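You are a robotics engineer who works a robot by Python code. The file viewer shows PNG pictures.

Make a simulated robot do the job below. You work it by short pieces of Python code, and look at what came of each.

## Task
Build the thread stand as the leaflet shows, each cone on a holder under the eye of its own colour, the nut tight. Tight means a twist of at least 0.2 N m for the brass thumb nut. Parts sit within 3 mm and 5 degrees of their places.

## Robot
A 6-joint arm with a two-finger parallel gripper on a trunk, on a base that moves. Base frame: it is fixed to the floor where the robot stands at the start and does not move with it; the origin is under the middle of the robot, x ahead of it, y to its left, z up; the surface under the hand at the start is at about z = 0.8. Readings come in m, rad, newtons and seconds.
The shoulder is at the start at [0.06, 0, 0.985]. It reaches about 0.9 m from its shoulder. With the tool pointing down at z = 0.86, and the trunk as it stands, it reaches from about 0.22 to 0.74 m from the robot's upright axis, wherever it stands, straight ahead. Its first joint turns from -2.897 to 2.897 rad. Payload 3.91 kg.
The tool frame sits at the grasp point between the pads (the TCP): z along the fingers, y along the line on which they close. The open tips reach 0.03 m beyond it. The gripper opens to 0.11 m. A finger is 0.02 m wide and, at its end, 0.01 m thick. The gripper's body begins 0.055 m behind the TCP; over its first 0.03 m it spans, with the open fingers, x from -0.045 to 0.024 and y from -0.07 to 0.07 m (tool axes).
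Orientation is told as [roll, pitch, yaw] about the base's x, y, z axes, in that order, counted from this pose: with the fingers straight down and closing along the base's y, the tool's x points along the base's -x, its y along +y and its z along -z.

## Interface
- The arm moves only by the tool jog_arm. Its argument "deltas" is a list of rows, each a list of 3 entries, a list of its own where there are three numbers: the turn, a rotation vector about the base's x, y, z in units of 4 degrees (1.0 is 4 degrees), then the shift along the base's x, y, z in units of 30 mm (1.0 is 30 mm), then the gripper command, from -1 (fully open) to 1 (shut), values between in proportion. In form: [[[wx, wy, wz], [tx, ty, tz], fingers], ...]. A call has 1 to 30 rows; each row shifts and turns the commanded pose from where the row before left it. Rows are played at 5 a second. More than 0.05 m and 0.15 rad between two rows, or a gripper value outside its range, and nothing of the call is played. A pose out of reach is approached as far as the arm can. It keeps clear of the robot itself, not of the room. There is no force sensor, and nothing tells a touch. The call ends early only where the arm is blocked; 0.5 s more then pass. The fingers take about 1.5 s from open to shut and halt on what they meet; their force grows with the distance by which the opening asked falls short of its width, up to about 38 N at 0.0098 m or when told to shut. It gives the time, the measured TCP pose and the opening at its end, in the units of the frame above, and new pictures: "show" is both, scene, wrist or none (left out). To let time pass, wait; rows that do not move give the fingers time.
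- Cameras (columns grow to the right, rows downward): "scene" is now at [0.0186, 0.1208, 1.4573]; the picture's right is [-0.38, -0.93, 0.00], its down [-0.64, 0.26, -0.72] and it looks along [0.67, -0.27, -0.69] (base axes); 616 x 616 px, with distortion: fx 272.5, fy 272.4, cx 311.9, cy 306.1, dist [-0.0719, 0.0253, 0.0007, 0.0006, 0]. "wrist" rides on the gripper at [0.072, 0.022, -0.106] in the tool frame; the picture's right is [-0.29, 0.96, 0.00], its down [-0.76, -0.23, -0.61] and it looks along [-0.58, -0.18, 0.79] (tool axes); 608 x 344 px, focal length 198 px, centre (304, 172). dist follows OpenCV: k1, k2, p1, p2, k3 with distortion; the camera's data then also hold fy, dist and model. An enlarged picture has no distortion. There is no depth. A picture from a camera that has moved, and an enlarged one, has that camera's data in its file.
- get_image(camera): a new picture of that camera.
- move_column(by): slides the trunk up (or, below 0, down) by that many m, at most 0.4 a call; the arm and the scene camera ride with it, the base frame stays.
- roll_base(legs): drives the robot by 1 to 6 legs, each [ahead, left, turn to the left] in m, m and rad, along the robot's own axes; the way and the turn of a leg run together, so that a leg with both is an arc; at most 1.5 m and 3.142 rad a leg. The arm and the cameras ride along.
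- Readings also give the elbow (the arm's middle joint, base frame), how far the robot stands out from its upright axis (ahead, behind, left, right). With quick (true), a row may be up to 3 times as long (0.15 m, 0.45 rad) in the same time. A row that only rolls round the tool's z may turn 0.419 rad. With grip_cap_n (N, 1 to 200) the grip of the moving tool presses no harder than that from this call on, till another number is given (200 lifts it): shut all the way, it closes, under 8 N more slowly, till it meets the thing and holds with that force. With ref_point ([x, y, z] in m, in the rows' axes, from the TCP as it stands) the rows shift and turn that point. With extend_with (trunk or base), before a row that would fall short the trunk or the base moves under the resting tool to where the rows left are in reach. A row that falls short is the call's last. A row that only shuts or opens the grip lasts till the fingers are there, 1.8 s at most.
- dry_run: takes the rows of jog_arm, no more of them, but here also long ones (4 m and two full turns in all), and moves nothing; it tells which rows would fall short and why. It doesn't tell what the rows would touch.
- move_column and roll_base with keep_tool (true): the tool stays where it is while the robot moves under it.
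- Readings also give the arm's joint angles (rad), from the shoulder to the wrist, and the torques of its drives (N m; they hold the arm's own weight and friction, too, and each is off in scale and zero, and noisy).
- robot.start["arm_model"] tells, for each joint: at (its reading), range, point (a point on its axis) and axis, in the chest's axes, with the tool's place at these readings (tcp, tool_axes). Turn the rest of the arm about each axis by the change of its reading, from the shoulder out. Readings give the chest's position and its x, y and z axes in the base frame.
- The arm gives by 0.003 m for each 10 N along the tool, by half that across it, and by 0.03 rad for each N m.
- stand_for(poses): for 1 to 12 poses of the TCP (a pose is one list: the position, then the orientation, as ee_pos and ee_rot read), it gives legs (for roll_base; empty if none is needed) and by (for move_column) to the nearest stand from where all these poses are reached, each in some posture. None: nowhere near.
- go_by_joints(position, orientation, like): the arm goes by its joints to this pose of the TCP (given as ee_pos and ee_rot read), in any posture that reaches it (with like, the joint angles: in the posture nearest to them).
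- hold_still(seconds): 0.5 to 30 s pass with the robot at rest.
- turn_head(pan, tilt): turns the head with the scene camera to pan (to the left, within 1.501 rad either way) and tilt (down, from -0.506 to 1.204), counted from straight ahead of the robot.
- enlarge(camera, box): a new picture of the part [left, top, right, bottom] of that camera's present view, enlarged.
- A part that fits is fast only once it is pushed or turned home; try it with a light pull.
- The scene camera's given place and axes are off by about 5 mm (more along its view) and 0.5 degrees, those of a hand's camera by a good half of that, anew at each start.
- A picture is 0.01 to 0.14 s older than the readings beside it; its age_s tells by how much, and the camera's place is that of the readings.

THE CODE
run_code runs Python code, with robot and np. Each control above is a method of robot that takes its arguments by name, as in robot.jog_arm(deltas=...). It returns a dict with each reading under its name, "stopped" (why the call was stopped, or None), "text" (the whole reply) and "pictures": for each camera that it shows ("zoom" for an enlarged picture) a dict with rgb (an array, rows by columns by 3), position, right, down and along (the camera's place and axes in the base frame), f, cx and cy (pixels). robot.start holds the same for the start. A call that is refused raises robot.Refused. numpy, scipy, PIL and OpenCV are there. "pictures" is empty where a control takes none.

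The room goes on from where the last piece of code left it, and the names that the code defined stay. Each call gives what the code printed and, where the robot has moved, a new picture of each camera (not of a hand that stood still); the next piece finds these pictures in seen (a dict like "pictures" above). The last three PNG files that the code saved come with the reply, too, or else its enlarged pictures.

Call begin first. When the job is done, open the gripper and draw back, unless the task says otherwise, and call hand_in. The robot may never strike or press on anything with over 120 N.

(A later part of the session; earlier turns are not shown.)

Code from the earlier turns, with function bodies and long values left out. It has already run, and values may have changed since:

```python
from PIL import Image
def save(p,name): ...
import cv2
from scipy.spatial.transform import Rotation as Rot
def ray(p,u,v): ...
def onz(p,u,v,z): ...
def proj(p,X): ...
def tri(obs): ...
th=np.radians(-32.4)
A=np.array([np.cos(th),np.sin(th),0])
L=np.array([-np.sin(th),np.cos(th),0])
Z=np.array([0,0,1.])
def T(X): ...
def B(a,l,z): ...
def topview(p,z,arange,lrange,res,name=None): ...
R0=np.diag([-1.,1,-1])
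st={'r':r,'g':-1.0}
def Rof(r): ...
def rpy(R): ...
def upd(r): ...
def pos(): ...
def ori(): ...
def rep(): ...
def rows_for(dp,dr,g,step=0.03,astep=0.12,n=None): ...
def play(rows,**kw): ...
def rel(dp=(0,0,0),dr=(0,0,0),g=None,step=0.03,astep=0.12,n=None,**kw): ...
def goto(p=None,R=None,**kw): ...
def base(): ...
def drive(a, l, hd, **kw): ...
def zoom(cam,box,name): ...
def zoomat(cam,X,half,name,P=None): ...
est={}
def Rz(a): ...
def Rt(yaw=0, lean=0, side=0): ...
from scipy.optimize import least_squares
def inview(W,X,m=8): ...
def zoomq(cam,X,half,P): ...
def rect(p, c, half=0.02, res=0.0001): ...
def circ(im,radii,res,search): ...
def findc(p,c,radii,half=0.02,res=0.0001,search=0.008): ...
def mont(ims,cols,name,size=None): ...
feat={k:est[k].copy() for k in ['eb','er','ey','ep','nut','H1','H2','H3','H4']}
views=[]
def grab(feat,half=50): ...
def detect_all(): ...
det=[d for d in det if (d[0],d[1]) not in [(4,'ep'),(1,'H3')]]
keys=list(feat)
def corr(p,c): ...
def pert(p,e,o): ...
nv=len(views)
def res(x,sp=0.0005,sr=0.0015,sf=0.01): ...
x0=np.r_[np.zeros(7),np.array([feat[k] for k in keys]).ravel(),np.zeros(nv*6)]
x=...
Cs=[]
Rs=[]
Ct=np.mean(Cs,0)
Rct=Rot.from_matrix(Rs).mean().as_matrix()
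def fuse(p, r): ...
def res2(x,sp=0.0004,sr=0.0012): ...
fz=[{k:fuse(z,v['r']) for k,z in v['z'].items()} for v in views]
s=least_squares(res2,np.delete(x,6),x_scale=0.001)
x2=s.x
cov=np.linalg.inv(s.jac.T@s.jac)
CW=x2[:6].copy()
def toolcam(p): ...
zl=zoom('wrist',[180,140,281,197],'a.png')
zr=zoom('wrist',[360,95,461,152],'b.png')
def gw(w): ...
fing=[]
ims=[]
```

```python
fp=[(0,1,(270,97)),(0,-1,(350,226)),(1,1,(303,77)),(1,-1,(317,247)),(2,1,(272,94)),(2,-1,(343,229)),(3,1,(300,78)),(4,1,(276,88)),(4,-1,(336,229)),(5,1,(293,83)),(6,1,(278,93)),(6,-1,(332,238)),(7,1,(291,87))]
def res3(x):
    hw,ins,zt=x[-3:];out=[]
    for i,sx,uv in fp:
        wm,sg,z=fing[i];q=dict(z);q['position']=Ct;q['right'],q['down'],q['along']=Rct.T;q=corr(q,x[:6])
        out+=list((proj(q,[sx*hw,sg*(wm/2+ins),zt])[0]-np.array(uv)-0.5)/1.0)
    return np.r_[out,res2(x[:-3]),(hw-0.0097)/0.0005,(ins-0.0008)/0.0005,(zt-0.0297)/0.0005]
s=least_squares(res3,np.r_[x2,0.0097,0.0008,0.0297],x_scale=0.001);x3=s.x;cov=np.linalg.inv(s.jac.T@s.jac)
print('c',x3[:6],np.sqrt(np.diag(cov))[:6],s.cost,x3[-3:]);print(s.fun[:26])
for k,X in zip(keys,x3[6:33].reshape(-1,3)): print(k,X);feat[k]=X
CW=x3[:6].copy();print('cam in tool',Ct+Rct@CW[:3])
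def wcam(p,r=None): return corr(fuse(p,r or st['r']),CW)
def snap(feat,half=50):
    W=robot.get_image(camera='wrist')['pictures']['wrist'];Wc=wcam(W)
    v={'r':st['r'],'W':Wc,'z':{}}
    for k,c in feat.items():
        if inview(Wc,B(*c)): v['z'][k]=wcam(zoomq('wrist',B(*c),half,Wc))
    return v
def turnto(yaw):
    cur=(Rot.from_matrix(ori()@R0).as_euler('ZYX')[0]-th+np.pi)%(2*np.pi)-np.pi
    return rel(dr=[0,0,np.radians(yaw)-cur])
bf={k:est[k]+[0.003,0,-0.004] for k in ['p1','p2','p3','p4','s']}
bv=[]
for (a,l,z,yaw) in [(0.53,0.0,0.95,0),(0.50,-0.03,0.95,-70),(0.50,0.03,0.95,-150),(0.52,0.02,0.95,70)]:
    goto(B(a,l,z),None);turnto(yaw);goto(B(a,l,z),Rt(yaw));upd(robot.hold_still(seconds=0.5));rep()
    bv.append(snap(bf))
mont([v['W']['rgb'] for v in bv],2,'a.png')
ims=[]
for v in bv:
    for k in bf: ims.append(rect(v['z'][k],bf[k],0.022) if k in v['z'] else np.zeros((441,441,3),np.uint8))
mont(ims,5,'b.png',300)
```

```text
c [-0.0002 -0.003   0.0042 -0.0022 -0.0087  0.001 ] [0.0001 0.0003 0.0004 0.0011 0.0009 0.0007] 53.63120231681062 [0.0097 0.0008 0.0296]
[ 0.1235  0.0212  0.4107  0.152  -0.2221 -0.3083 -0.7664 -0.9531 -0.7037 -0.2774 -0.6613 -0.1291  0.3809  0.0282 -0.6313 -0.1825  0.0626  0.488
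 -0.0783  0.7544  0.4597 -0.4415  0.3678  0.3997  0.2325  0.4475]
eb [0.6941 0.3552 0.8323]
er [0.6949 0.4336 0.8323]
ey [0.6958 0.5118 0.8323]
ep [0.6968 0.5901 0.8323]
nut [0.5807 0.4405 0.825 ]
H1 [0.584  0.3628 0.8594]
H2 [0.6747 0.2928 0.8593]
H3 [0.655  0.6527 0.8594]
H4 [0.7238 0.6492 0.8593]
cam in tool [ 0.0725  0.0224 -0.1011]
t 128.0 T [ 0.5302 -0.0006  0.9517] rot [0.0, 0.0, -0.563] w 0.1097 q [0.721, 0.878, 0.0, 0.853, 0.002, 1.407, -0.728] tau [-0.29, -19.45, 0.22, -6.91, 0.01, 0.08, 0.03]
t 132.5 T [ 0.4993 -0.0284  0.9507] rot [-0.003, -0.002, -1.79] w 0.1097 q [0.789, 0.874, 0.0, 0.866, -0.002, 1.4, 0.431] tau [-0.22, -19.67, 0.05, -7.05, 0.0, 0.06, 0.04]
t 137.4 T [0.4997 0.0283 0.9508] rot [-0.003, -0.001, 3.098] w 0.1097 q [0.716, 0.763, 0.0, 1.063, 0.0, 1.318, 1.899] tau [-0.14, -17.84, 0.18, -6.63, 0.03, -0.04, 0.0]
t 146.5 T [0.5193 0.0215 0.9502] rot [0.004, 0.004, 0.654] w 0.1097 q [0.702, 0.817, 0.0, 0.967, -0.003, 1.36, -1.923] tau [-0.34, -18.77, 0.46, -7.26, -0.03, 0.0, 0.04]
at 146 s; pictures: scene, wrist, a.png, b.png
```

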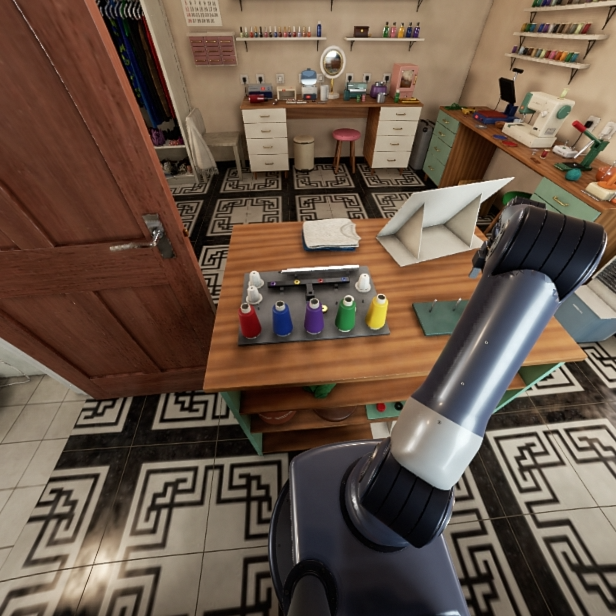

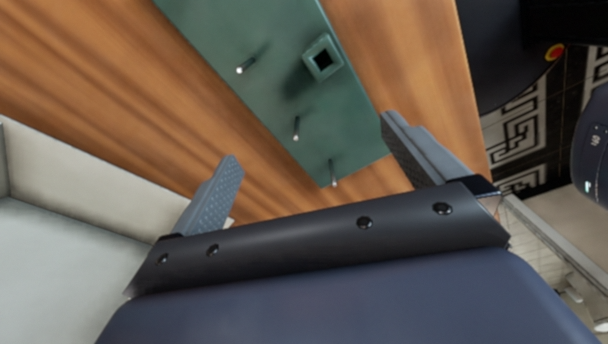

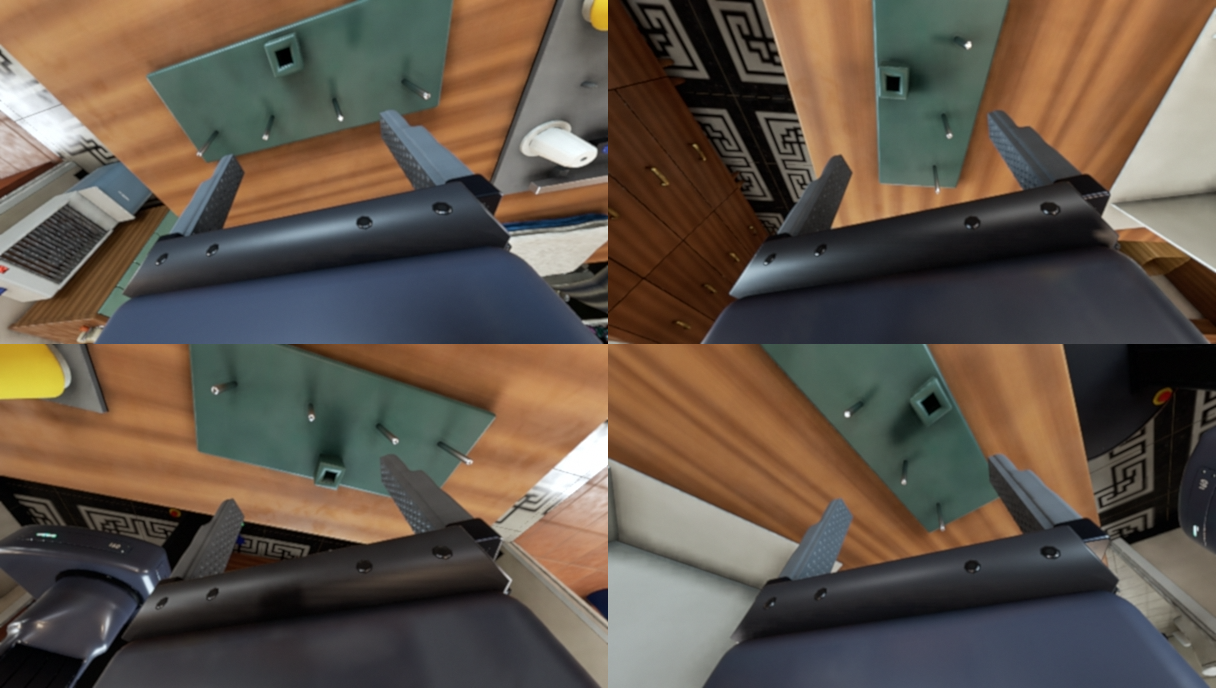

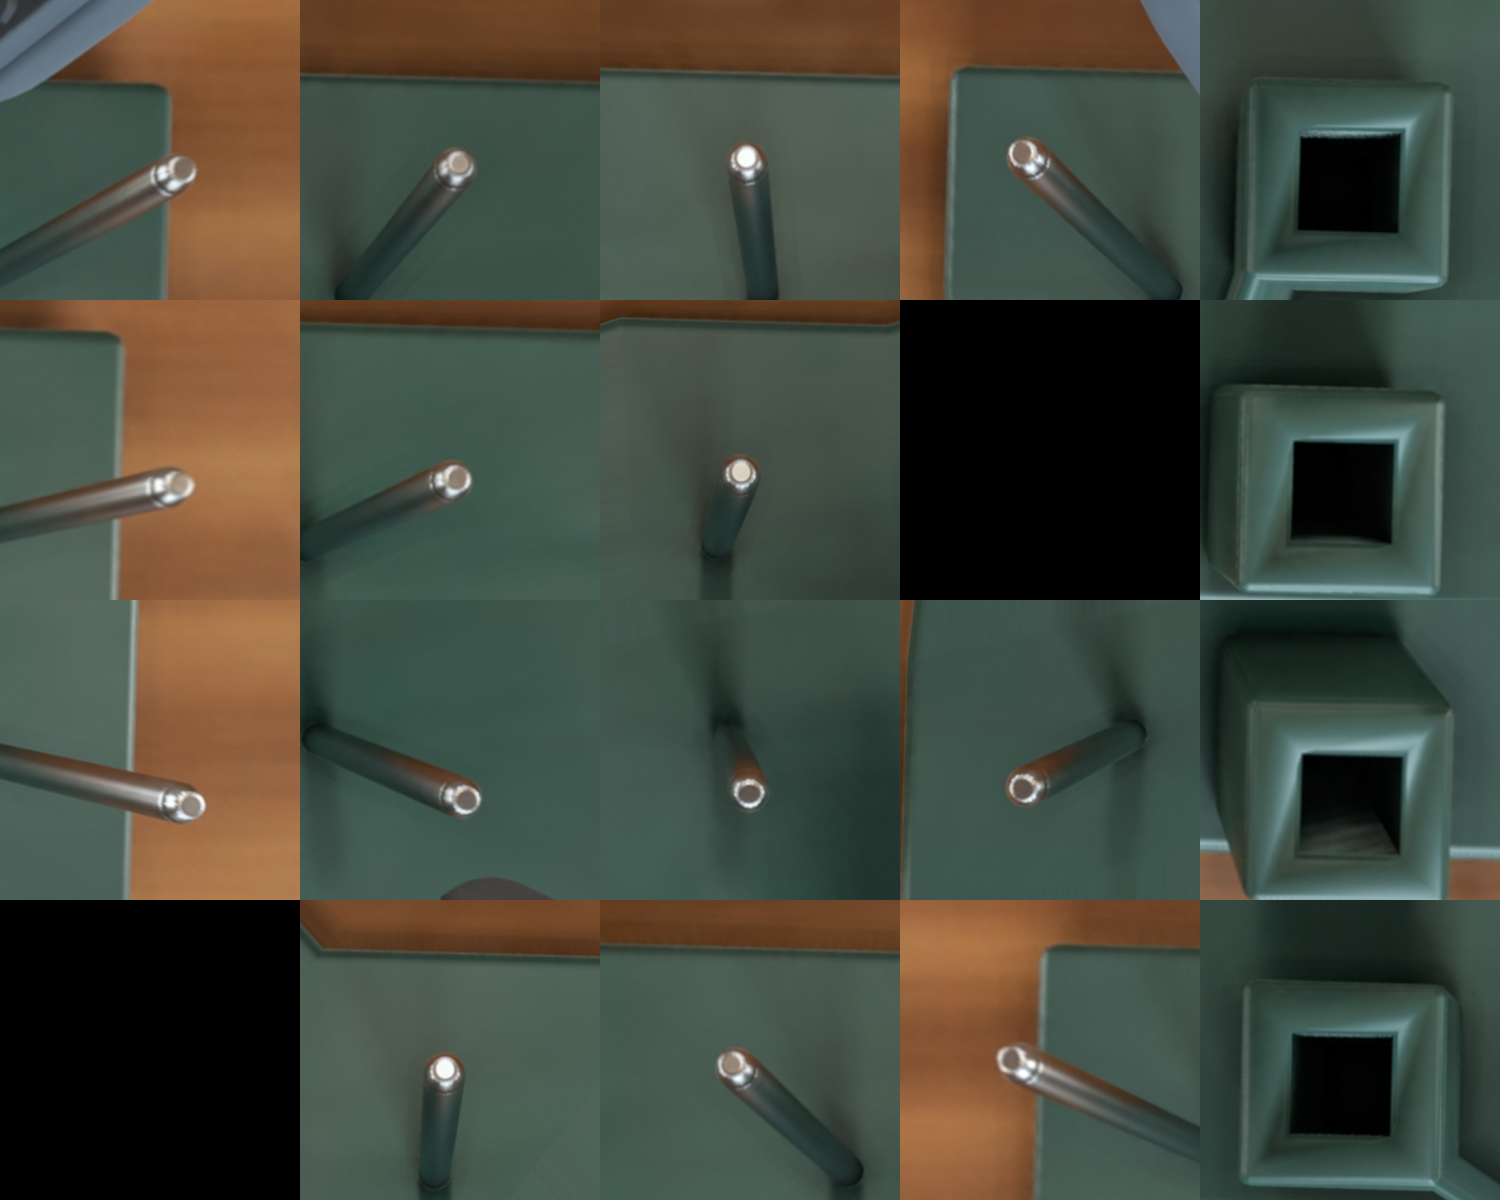

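```python
def rp(p,c,u,v,half=0.022,size=300):
    k=(2*half+0.0001)/size
    X=B(c[0]-(v-size/2)*k,c[1]-(u-size/2)*k,c[2]);return (p,*proj(p,X)[0])
pk={'p1':{0:(181,167),1:(178,184),2:(189,205)},'p2':{0:(157,162),1:(155,178),2:(166,201),3:(144,169)},'p3':{0:(146,156),1:(141,171),2:(149,194),3:(132,163)},'p4':{0:(122,151),2:(122,189),3:(111,158)},'s':{0:(150,181),1:(143,193),2:(151.5,206),3:(141,185)}}
G={}
for k,d in pk.items():
    X,e=tri([rp(bv[i]['z'][k],bf[k],*uv) for i,uv in d.items()]);G[k]=T(X);print(k,T(X),e)
print('plate angle',np.degrees(np.arctan2(G['p4'][0]-G['p1'][0],G['p4'][1]-G['p1'][1])))
goto(B(0.52,0.02,1.02));turnto(0)
goto(B(0.70,0.40,1.02),Rt(0));
pf={'bot':np.array([0.752,0.31,0.832]),'top':np.array([0.755,0.555,0.832]),'mid':np.array([0.753,0.43,0.832])}
pv=[]
for (a,l,z,yaw,lean) in [(0.73,0.37,0.93,0,-15),(0.73,0.52,0.93,0,-15),(0.72,0.33,0.95,75,0),(0.71,0.56,0.95,-100,0)]:
    goto(B(a,l,z),Rt(yaw,lean)) if abs(yaw)<90 else (goto(B(a,l,z)),turnto(yaw),goto(B(a,l,z),Rt(yaw,lean)))
    upd(robot.hold_still(seconds=0.5));rep()
    pv.append(snap(pf))
mont([v['W']['rgb'] for v in pv],2,'a.png')
ims=[]
for v in pv:
    for k in pf: ims.append(rect(v['z'][k],pf[k],0.03) if k in v['z'] else np.zeros((601,601,3),np.uint8))
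mont(ims,3,'b.png',400)
```

```text
p1 [ 0.535  -0.1218  0.8715] [0.0004 0.0008 0.0004]
p2 [ 0.5372 -0.0451  0.8708] [0.0005 0.0011 0.0006 0.0006]
p3 [0.5395 0.0324 0.8704] [0.0007 0.0012 0.0006 0.0007]
p4 [0.5417 0.1096 0.8707] [0.0003 0.0009 0.0007]
s [ 0.4784 -0.0049  0.8436] [0.0007 0.0012 0.0005 0.0006]
plate angle 1.6560652848974042
t 155.9 T [0.7295 0.3722 0.9272] rot [-0.002, -0.259, -0.565] w 0.1097 q [0.026, 0.904, 0.0, 0.901, 0.007, 1.077, -0.033] tau [-0.11, -19.97, 0.2, -7.27, -0.02, -0.23, 0.03]
t 157.7 T [0.7308 0.5175 0.9324] rot [-0.003, -0.259, -0.565] w 0.1097 q [-0.216, 0.946, 0.0, 0.81, -0.061, 1.133, 0.232] tau [0.14, -21.38, -0.11, -6.9, -0.02, -0.23, 0.0]
t 161.1 T [0.7215 0.3289 0.9497] rot [0.004, -0.004, 0.747] w 0.1097 q [0.093, 1.044, 0.0, 0.55, 0.003, 1.55, -1.408] tau [-0.44, -21.81, 0.09, -7.09, -0.03, 0.03, 0.05]
t 170.0 T [0.7098 0.5594 0.9496] rot [-0.002, 0.002, -2.311] w 0.1097 q [-0.269, 1.077, 0.0, 0.487, 0.005, 1.576, 2.011] tau [-0.17, -22.39, 0.3, -7.32, 0.01, 0.03, 0.04]
at 170 s; pictures: scene, wrist, a.png, b.png
```

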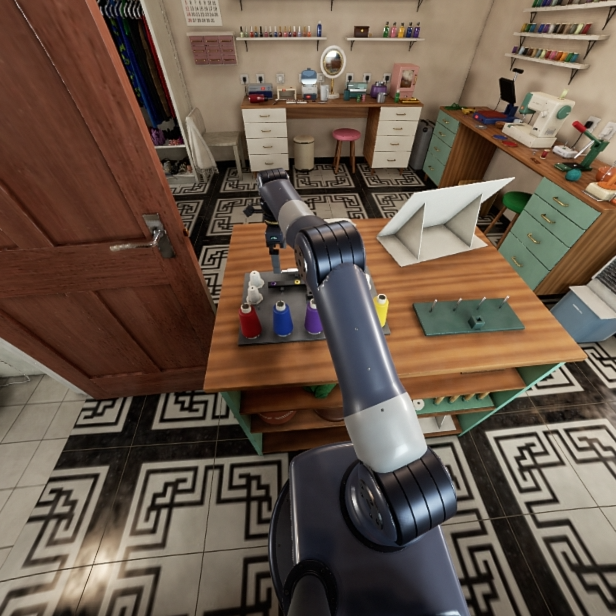

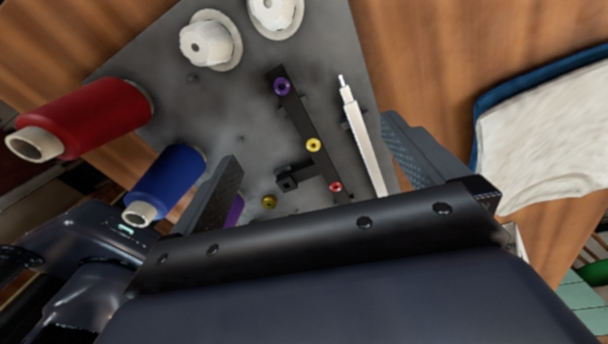

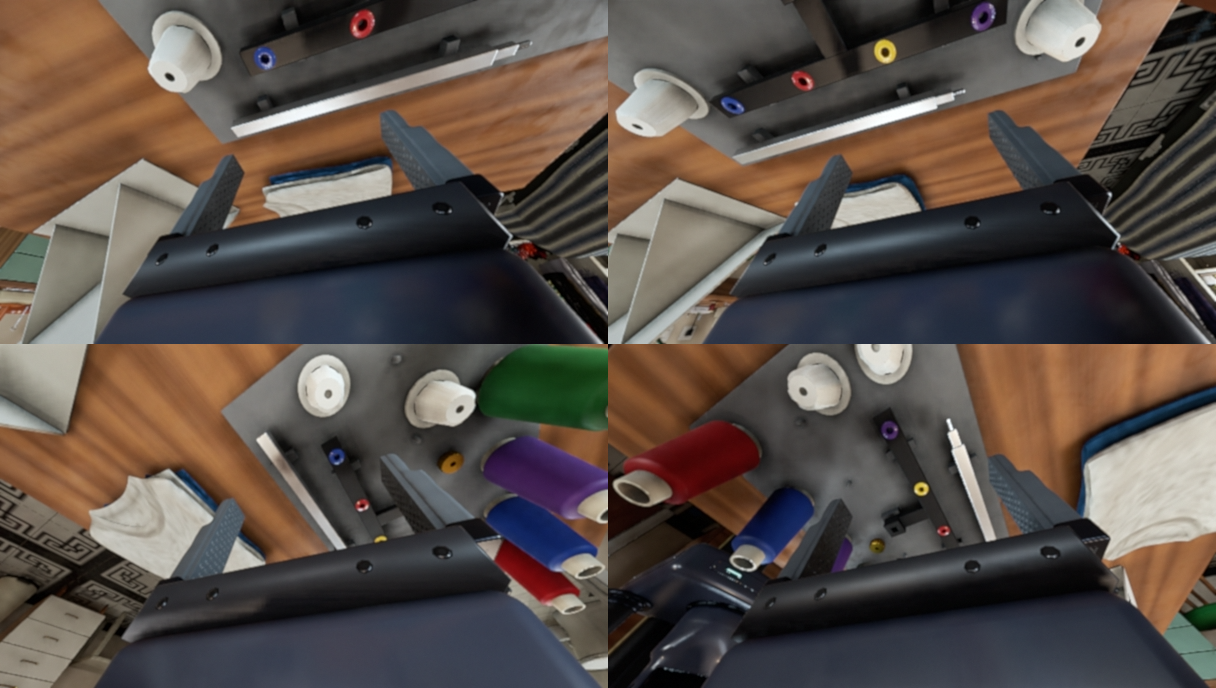

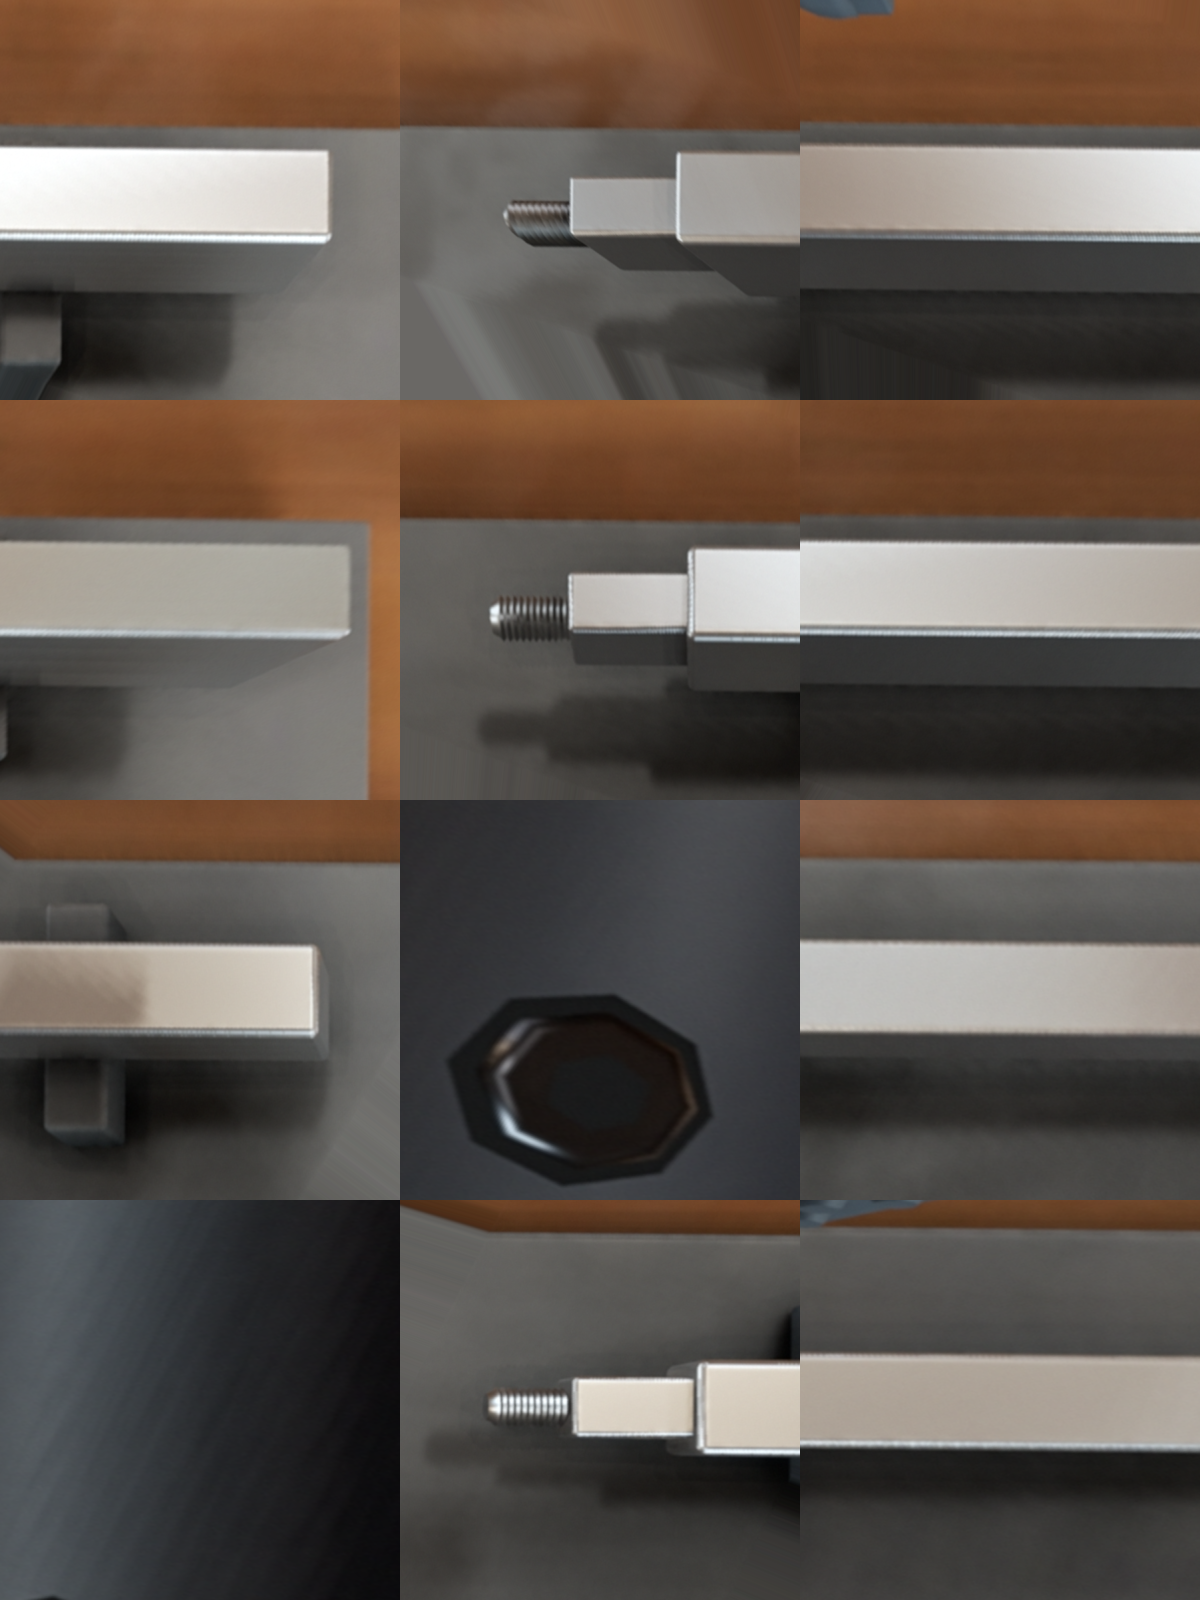

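```python
pk={'b1':('bot',{0:(329,151),1:(350,146),2:(317,146)}),'b2':('bot',{0:(331,241),1:(350,236),2:(319,236)}),'s1':('top',{0:(277,153),1:(289,148),3:(297,161)}),'s2':('top',{0:(277,243),1:(288,240),3:(296,254)}),'t1':('top',{0:(171,179),1:(169,174),3:(173,178)}),'t2':('top',{0:(171,236),1:(168,232),3:(173,237)}),'tip':('top',{0:(103,215),1:(89,218),3:(85,206)})}
Pp={}
for k,(f_,d) in pk.items():
    X,e=tri([rp(pv[i]['z'][f_],pf[f_],*uv,half=0.03,size=400) for i,uv in d.items()]);Pp[k]=T(X);print(k,T(X),e)
pb=(Pp['b1']+Pp['b2'])/2;ps=(Pp['s1']+Pp['s2'])/2
print(pb,ps,np.linalg.norm(ps-pb),np.degrees(np.arctan2(ps[0]-pb[0],ps[1]-pb[1])))
q=toolcam(pv[0]['W'])
for beta in [30,35,40,45]:
    b=np.radians(beta);u=np.array([-np.cos(b),0,-np.sin(b)])
    for zo in [0.0,0.012,0.018]:
        print(beta,zo,[proj(q,np.array([0,0,zo])-u*d)[0].round().tolist() for d in [0.07,0.08,0.09,0.10,0.11,0.12]])
```

```text
b1 [0.7582 0.2919 0.8348] [0.0007 0.0004 0.0008]
b2 [0.745  0.2916 0.8346] [0.0007 0.0003 0.0008]
s1 [0.7606 0.5415 0.8345] [0.0004 0.0003 0.0001]
s2 [0.747  0.5416 0.8345] [0.0002 0.0003 0.0002]
t1 [0.7583 0.5593 0.8323] [0.0003 0.0004 0.0002]
t2 [0.7496 0.5594 0.8324] [0.0003 0.0005 0.0002]
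tip [0.7541 0.5719 0.8297] [0.0002 0.0003 0.0002]
[0.7516 0.2918 0.8347] [0.7538 0.5415 0.8345] 0.2497938763393562 0.5128071763539027
30 0.0 [[276.0, 57.0], [271.0, 40.0], [266.0, 23.0], [262.0, 5.0], [257.0, -13.0], [252.0, -32.0]]
30 0.012 [[278.0, 55.0], [274.0, 39.0], [269.0, 22.0], [265.0, 6.0], [261.0, -11.0], [256.0, -28.0]]
30 0.018 [[279.0, 53.0], [275.0, 38.0], [271.0, 22.0], [267.0, 6.0], [262.0, -10.0], [258.0, -26.0]]
35 0.0 [[279.0, 62.0], [275.0, 46.0], [271.0, 31.0], [267.0, 15.0], [263.0, -1.0], [259.0, -17.0]]
35 0.012 [[280.0, 59.0], [277.0, 44.0], [273.0, 30.0], [270.0, 15.0], [266.0, 1.0], [262.0, -14.0]]
35 0.018 [[281.0, 58.0], [278.0, 44.0], [274.0, 29.0], [271.0, 15.0], [267.0, 1.0], [264.0, -13.0]]
40 0.0 [[281.0, 67.0], [278.0, 53.0], [275.0, 39.0], [272.0, 25.0], [269.0, 11.0], [265.0, -3.0]]
40 0.012 [[283.0, 64.0], [280.0, 50.0], [277.0, 37.0], [274.0, 24.0], [271.0, 12.0], [268.0, -1.0]]
40 0.018 [[284.0, 62.0], [281.0, 49.0], [278.0, 37.0], [275.0, 24.0], [272.0, 12.0], [269.0, -0.0]]
45 0.0 [[284.0, 72.0], [281.0, 59.0], [279.0, 47.0], [276.0, 34.0], [274.0, 22.0], [271.0, 11.0]]
45 0.012 [[286.0, 68.0], [283.0, 57.0], [281.0, 45.0], [278.0, 33.0], [276.0, 22.0], [273.0, 11.0]]
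45 0.018 [[286.0, 67.0], [284.0, 55.0], [281.0, 44.0], [279.0, 33.0], [277.0, 22.0], [274.0, 11.0]]
at 170 s; pictures: none, as the robot has not moved
```

```python
def upd(r):
    st['r']=r
    if r.get('stopped'): print('STOPPED:',r['stopped'])
    ex=[l for l in r['text'].split('\n') if not any(l.startswith(k) for k in ['clock','ee_','width','joint','elbow','trunk','robot x','stands','chest','head'])]
    if ex: print('NOTE:',ex)
    return r
def path_rows(wps,p0=None,R0_=None,g=None,step=0.03,astep=0.12):
    p=pos() if p0 is None else p0;R=ori() if R0_ is None else R0_;rows=[]
    for q,Rq in wps:
        q=p if q is None else q;Rq=R if Rq is None else Rq
        rows+=rows_for(q-p,Rot.from_matrix(Rq@R.T).as_rotvec(),st['g'] if g is None else g,step,astep);p,R=q,Rq
    return rows
def dry(wps):
    r=robot.dry_run(deltas=path_rows(wps,step=10,astep=0.8));print(r['text']);return r
def go(wps,step=0.03,astep=0.12,**kw): return play(path_rows(wps,step=step,astep=astep),**kw)
pdir=(ps-pb)/np.linalg.norm(ps-pb)
gp=pb+pdir*0.10;gp[2]=0.8276
Rp=Rt(90-0.51,45);tcp_pick=B(*gp)-Rp[:,2]*0.018
print(T(tcp_pick))
Ri=Rt(-1.66,-45)
wps=[(B(0.66,0.45,1.0),Rt(-30)),(B(0.68,0.42,1.0),Rt(60)),(B(0.72,0.41,0.95),Rp),(tcp_pick+0.06*Z,Rp)]
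dry(wps+[(tcp_pick,Rp),(tcp_pick+0.08*Z,Rp),(B(0.6,0.3,1.1),Rp),(B(0.55,0.2,1.1),Rt(45,0)),(B(0.46,0,1.05),Ri),(B(0.465,0,0.92),Ri)])
```

```text
[0.7526 0.4045 0.8403]
every row is in reach
at 170 s; pictures: scene, wrist
```

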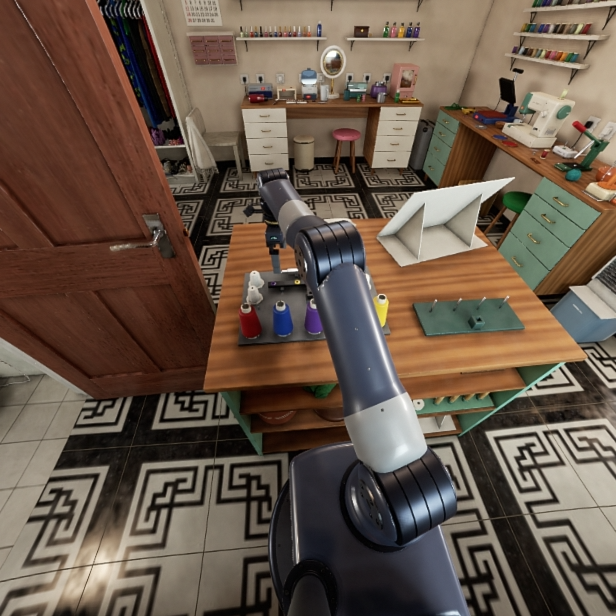

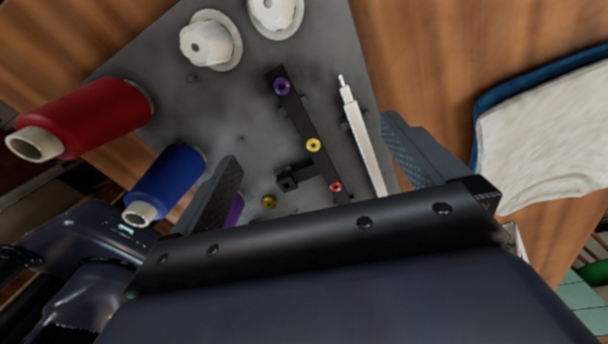

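```python
st['g']=gw(0.036)
r=go(wps);rep();print(T(r['elbow']))
r=upd(robot.turn_head(pan=-0.1,tilt=0.75))
z=zoomat('scene',B(0.65,0.48,0.92),70,'a.png')
W=wcam(robot.get_image(camera='wrist')['pictures']['wrist'])
def overlay(p,polys,name=None,scale=2,col=(0,255,0)):
    im=cv2.resize(p['rgb'],None,fx=scale,fy=scale,interpolation=cv2.INTER_CUBIC)
    for poly in polys:
        pts=proj(p,np.array(poly))*scale-0.5
        if len(pts)==1: cv2.drawMarker(im,tuple(np.round(pts[0]).astype(int)),col,cv2.MARKER_CROSS,10,1)
        else: cv2.polylines(im,[np.round(pts*16).astype(np.int32)],True,col,1,cv2.LINE_AA,4)
    if name: Image.fromarray(im).save(name)
    return im
overlay(W,[[B(*Pp[k]) for k in ['b1','b2','s2','s1']]],'b.png');
```

```text
t 177.9 T [0.7505 0.4066 0.9011] rot [0.006, 0.789, 1.004] w 0.0366 q [-0.241, 1.349, 0.0, 0.278, -0.768, 1.705, -1.361] tau [-0.65, -24.26, 0.0, -6.7, -0.87, 0.17, 0.01]
[0.4274 0.4711 1.0939]
at 179 s; pictures: scene, wrist, a.png, b.png
```

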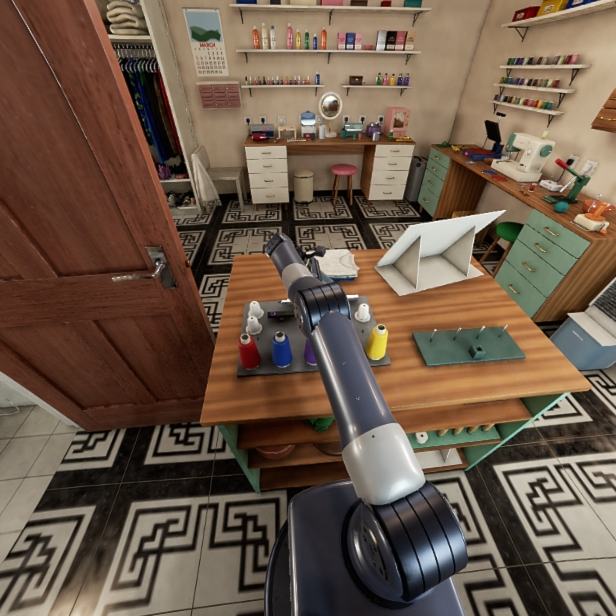

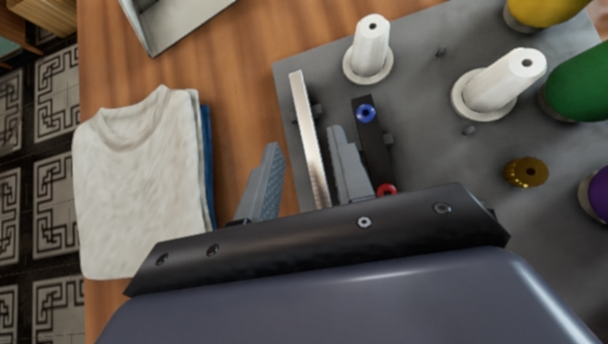

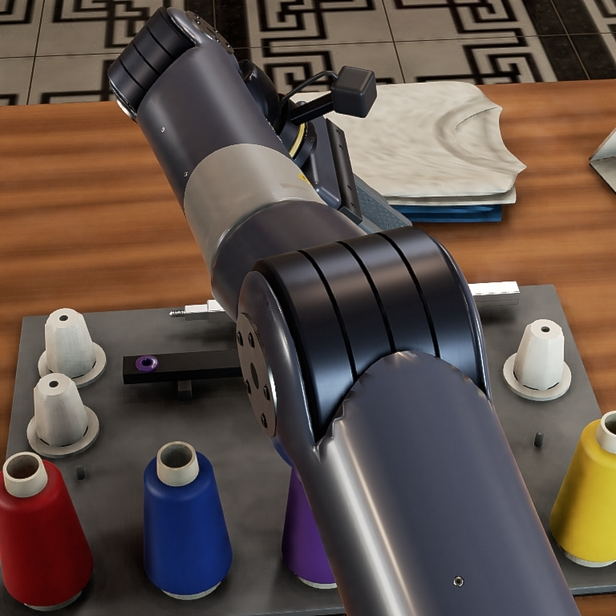

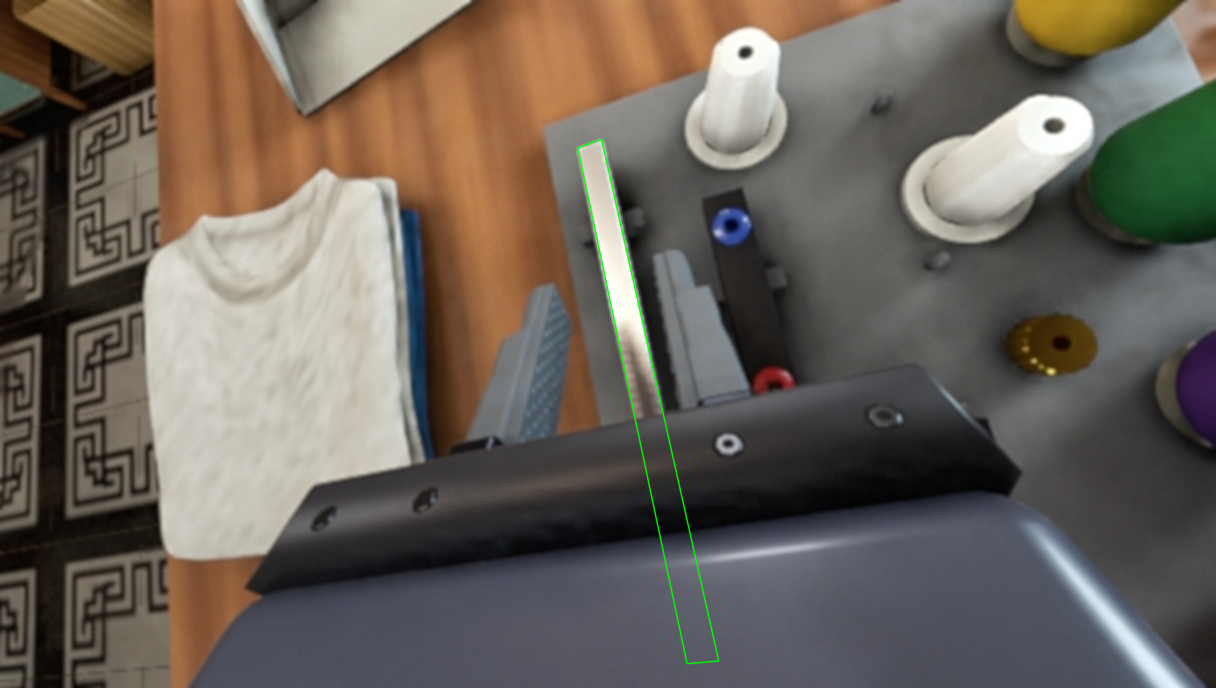

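```python
r=go([(tcp_pick+0.015*Z,Rp)],step=0.015);rep()
r=go([(tcp_pick,Rp)],step=0.005);r=upd(robot.hold_still(seconds=0.5));rep()
W=wcam(robot.get_image(camera='wrist')['pictures']['wrist'])
z=wcam(zoomq('wrist',B(*(gp-[0,0.04,0])),140,W))
overlay(z,[[B(*Pp[k]) for k in ['b1','b2','s2','s1']]],'b.png');
```

```text
t 180.2 T [0.7536 0.4003 0.8548] rot [0.004, 0.789, 1.003] w 0.0366 q [-0.234, 1.408, 0.0, 0.291, -0.764, 1.646, -1.314] tau [-0.4, -24.47, 0.24, -6.28, -0.8, 0.18, 0.03]
t 181.8 T [0.7554 0.4061 0.8397] rot [-0.005, 0.784, 0.985] w 0.0366 q [-0.239, 1.436, 0.0, 0.278, -0.756, 1.639, -1.288] tau [-0.11, -24.67, 0.28, -6.67, -0.8, 0.26, 0.05]
at 182 s; pictures: scene, wrist, b.png
```

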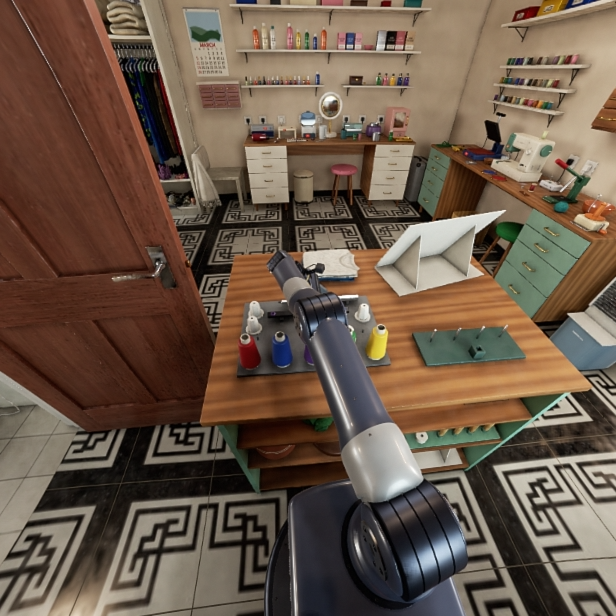

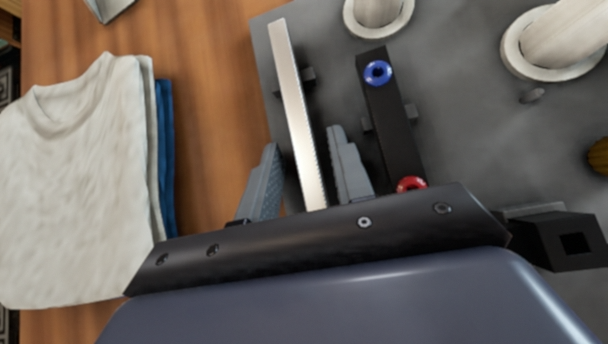

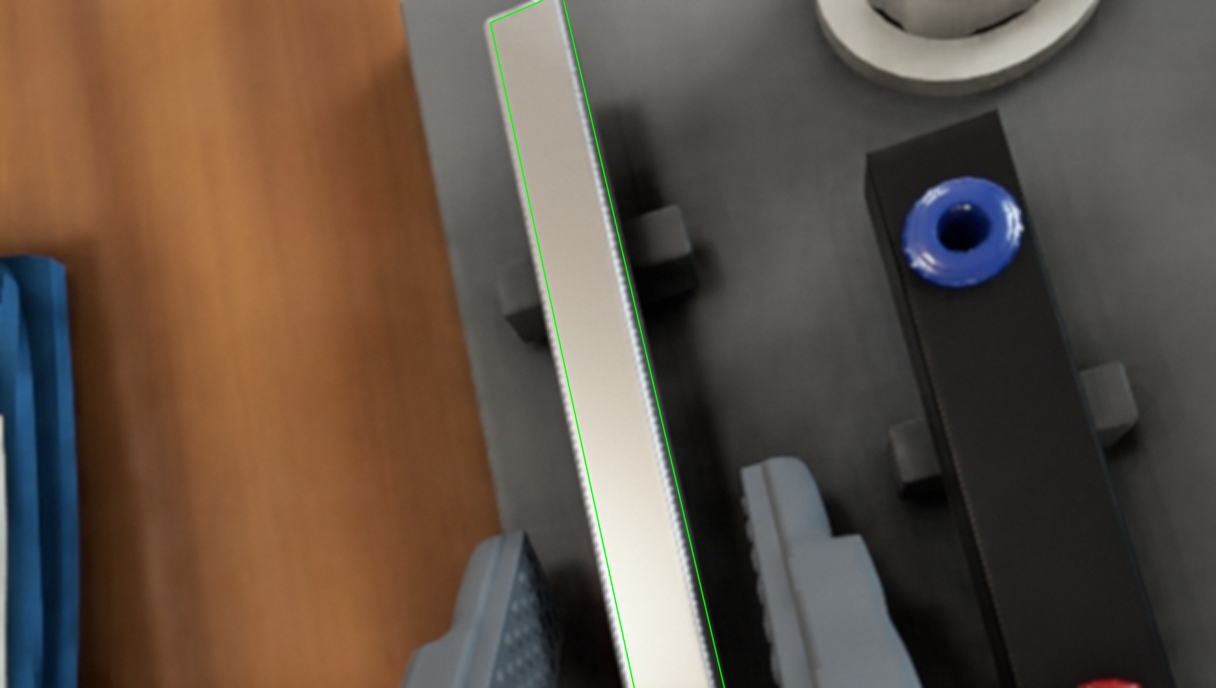

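```python
r=rel(-0.002*A);r=upd(robot.hold_still(seconds=0.5));rep()
r=rel(g=gw(0.016));r=rel(g=1.0);r=upd(robot.hold_still(seconds=0.7));rep()
r=rel(0.03*Z,step=0.006);r=upd(robot.hold_still(seconds=0.5));rep()
```

```text
t 183.0 T [0.75   0.4066 0.8396] rot [-0.005, 0.784, 0.985] w 0.0366 q [-0.241, 1.422, 0.0, 0.305, -0.754, 1.628, -1.278] tau [-0.36, -24.13, 0.06, -6.78, -0.78, 0.32, -0.01]
t 184.8 T [0.7516 0.4055 0.8392] rot [-0.004, 0.786, 0.989] w 0.0133 q [-0.239, 1.422, 0.0, 0.305, -0.756, 1.632, -1.279] tau [0.04, -24.24, 0.43, -6.86, -0.74, 0.22, -0.02]
t 186.8 T [0.7509 0.4075 0.87  ] rot [-0.004, 0.787, 0.988] w 0.0133 q [-0.243, 1.384, 0.0, 0.297, -0.759, 1.667, -1.311] tau [0.36, -25.04, 0.03, -6.9, -0.92, 0.21, 0.02]
at 187 s; pictures: scene, wrist
```

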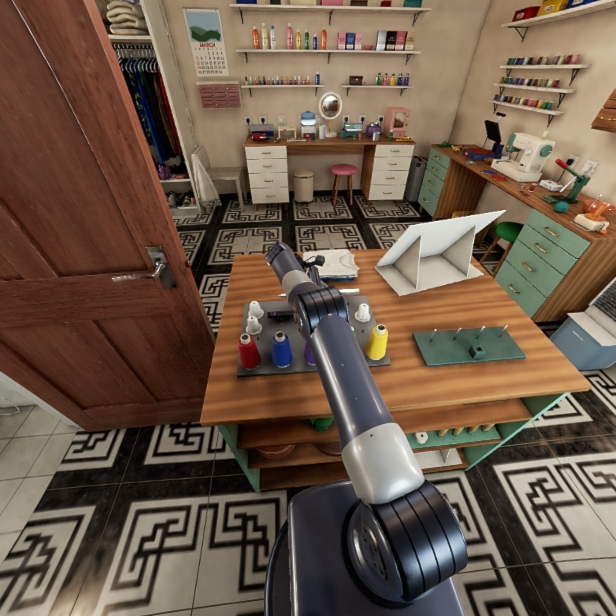

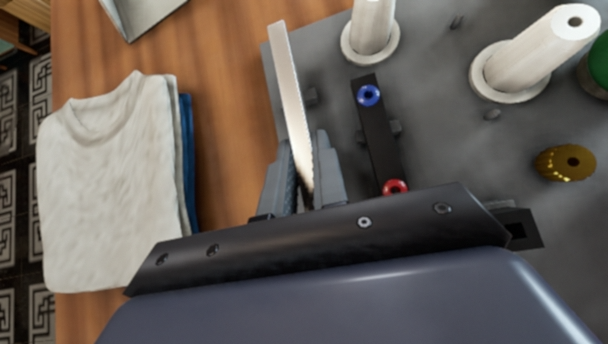

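```python
ut=np.array([-1,0,-1])/np.sqrt(2)
foot_t=np.array([0,0,0.019])-ut*0.101
def tcp_for(Xt,R,pt): return B(*Xt)-R@pt
hov=tcp_for(G['s']+[0,0,0.05],Ri,foot_t);print(T(hov))
r=go([(B(0.72,0.41,0.98),Rp),(B(0.60,0.32,1.10),Rp),(B(0.55,0.20,1.12),Rt(45,0)),(B(0.47,0.02,1.10),Ri),(hov,Ri)],step=0.025,astep=0.08);r=upd(robot.hold_still(seconds=1));rep()
W0_=robot.get_image(camera='wrist')['pictures']['wrist']
z=zoom('wrist',[226,0,327,57],'a.png')
def postpolys(foot,u,ex,ey,h=0.007,Lp=0.1):
    cs=[foot+sx*h*ex+sy*h*ey for sx,sy in [(1,1),(1,-1),(-1,-1),(-1,1)]]
    return [cs]+[[c,c+u*Lp] for c in cs]
ex_t=np.array([1,0,-1])/np.sqrt(2);ey_t=np.array([0,1.,0])
overlay(toolcam(z),postpolys(foot_t,ut,ex_t,ey_t),'a.png');
z2=zoom('wrist',[200,50,400,163],'b.png');overlay(toolcam(z2),postpolys(foot_t,ut,ex_t,ey_t),'b.png');
```

```text
[ 0.465  -0.0045  1.008 ]
t 198.3 T [ 0.4635 -0.0077  1.0088] rot [0.001, -0.782, -0.594] w 0.0133 q [1.035, 0.529, 0.0, 1.445, 0.871, 0.899, -1.484] tau [-0.01, -14.77, 0.2, -6.92, 0.74, 0.0, 0.02]
at 198 s; pictures: scene, wrist, a.png, b.png
```

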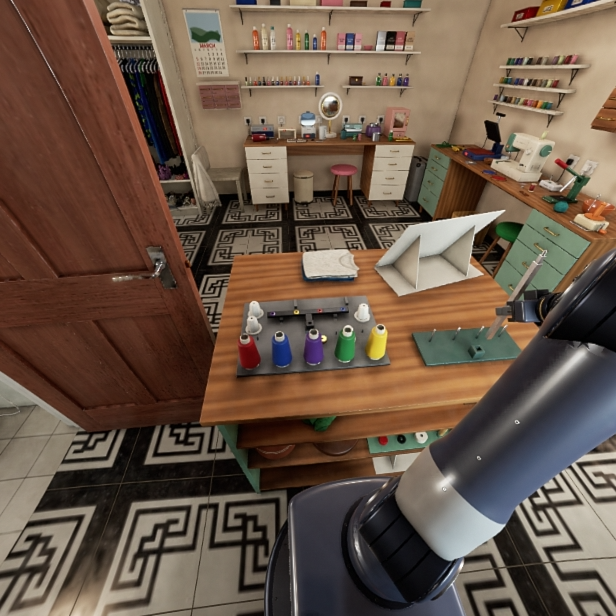

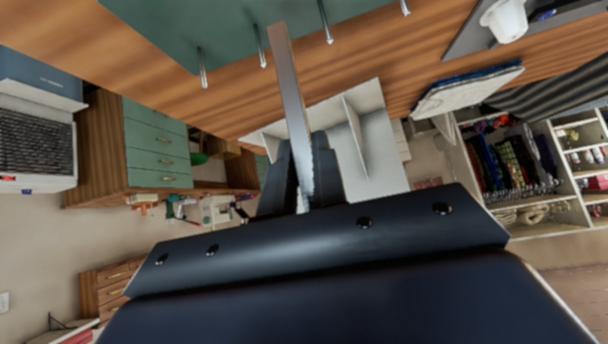

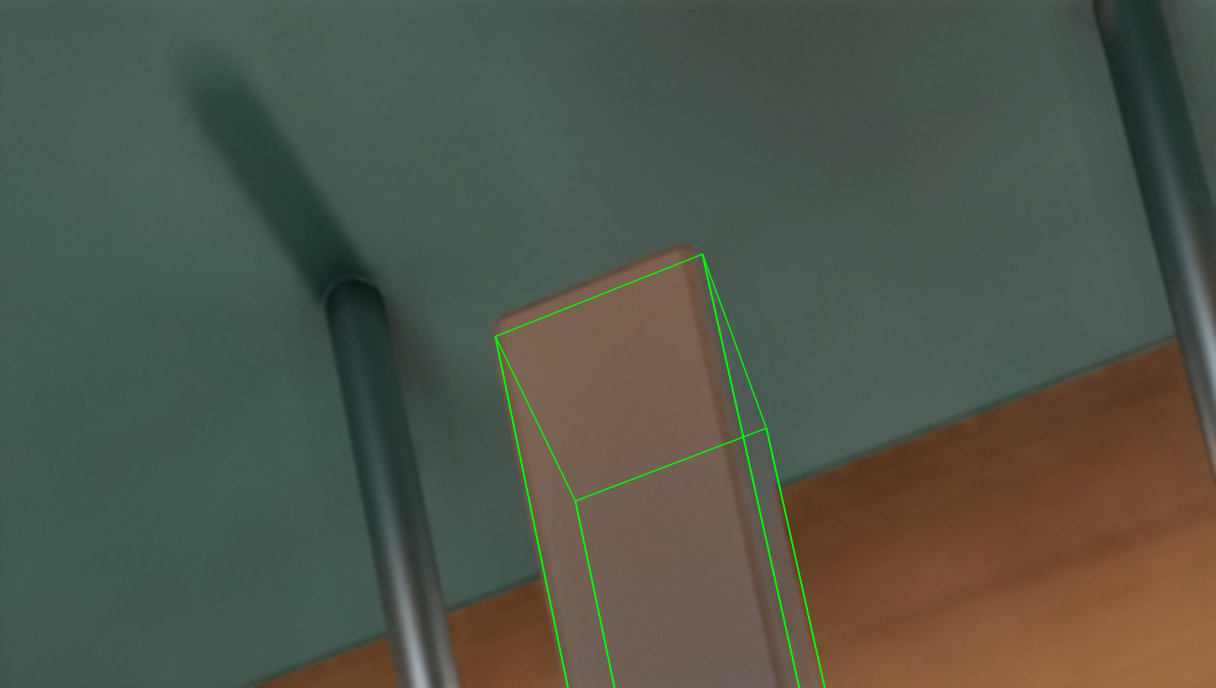

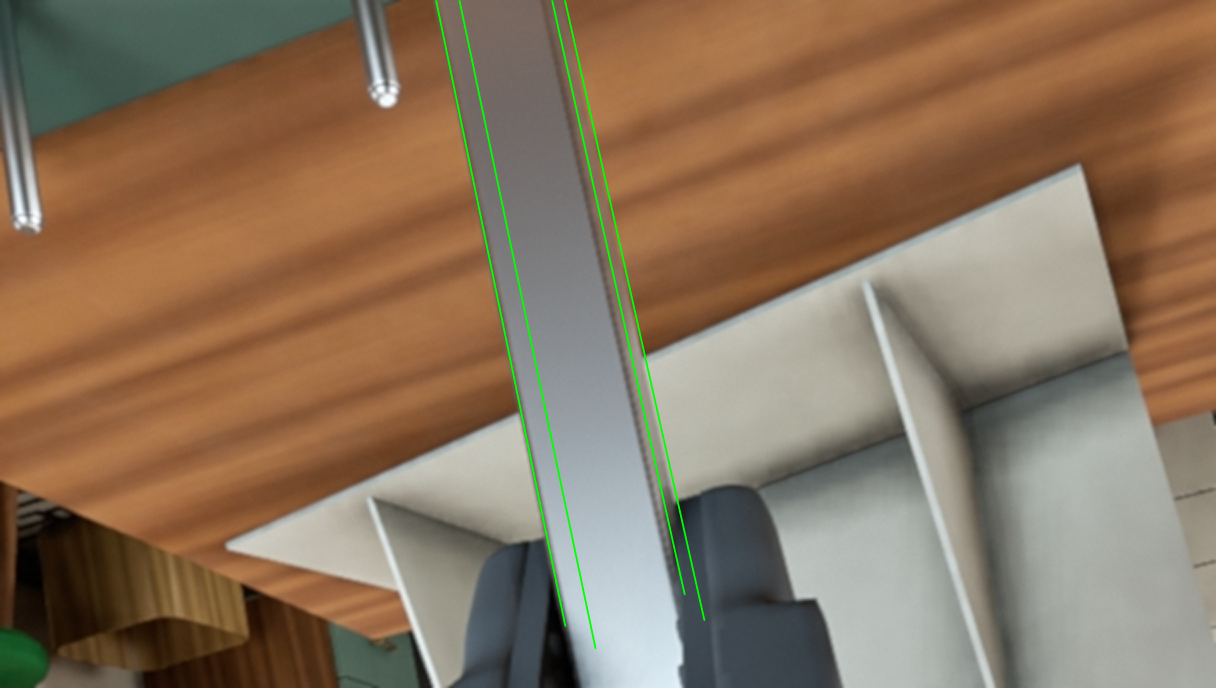

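```python
foot_t=np.array([0,-0.0002,0.019])-ut*0.1023
r=upd(robot.turn_head(pan=-0.75,tilt=0.75))
tg=tcp_for(G['s']+[0,0,0.006],Ri,foot_t)
r=go([(tg,Ri)],step=0.008);r=upd(robot.hold_still(seconds=1));rep()
pa=np.radians(1.66)
def sq(c,h,ang=pa):
    e1=A*np.cos(ang)-L*np.sin(ang);e2=A*np.sin(ang)+L*np.cos(ang)
    return [B(*c)+sx*h*e1+sy*h*e2 for sx,sy in [(1,1),(1,-1),(-1,-1),(-1,1)]]
def look_post():
    print('foot by reading',T(pos()+ori()@foot_t)-G['s'],'tilt',T(ori()@ut))
    z=wcam(robot.enlarge(camera='wrist',box=[216,0,337,68])['pictures']['zoom'])
    im=cv2.resize(z['rgb'],None,fx=2,fy=2,interpolation=cv2.INTER_CUBIC)
    im=np.clip((im/255.)**0.75*255,0,255).astype(np.uint8);Image.fromarray(im).save('a.png')
    zs=zoomat('scene',B(*G['s'])+0.01*Z,22,'b.png')
    return z,zs
z,zs=look_post()
print(proj(z,sq(G['s'],0.0074))*2,proj(z,sq(G['s'],0.0147))*2)
```

```text
t 202.2 T [ 0.4666 -0.0042  0.9646] rot [0.0, -0.784, -0.593] w 0.0133 q [1.028, 0.59, 0.0, 1.503, 0.951, 0.82, -1.6] tau [-0.13, -15.31, -0.01, -6.27, 0.67, 0.06, 0.0]
foot by reading [0.0014 0.0002 0.0053] tilt [ 0.0014 -0.      1.    ]
[[722.3011 267.0462]
 [553.8327 332.5773]
 [480.3688 178.0071]
 [663.9018 103.2282]] [[829.2474 306.406 ]
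 [507.5565 429.0021]
 [346.6683 128.8008]
 [728.166  -30.678 ]]
at 202 s; pictures: scene, wrist, a.png, b.png
```

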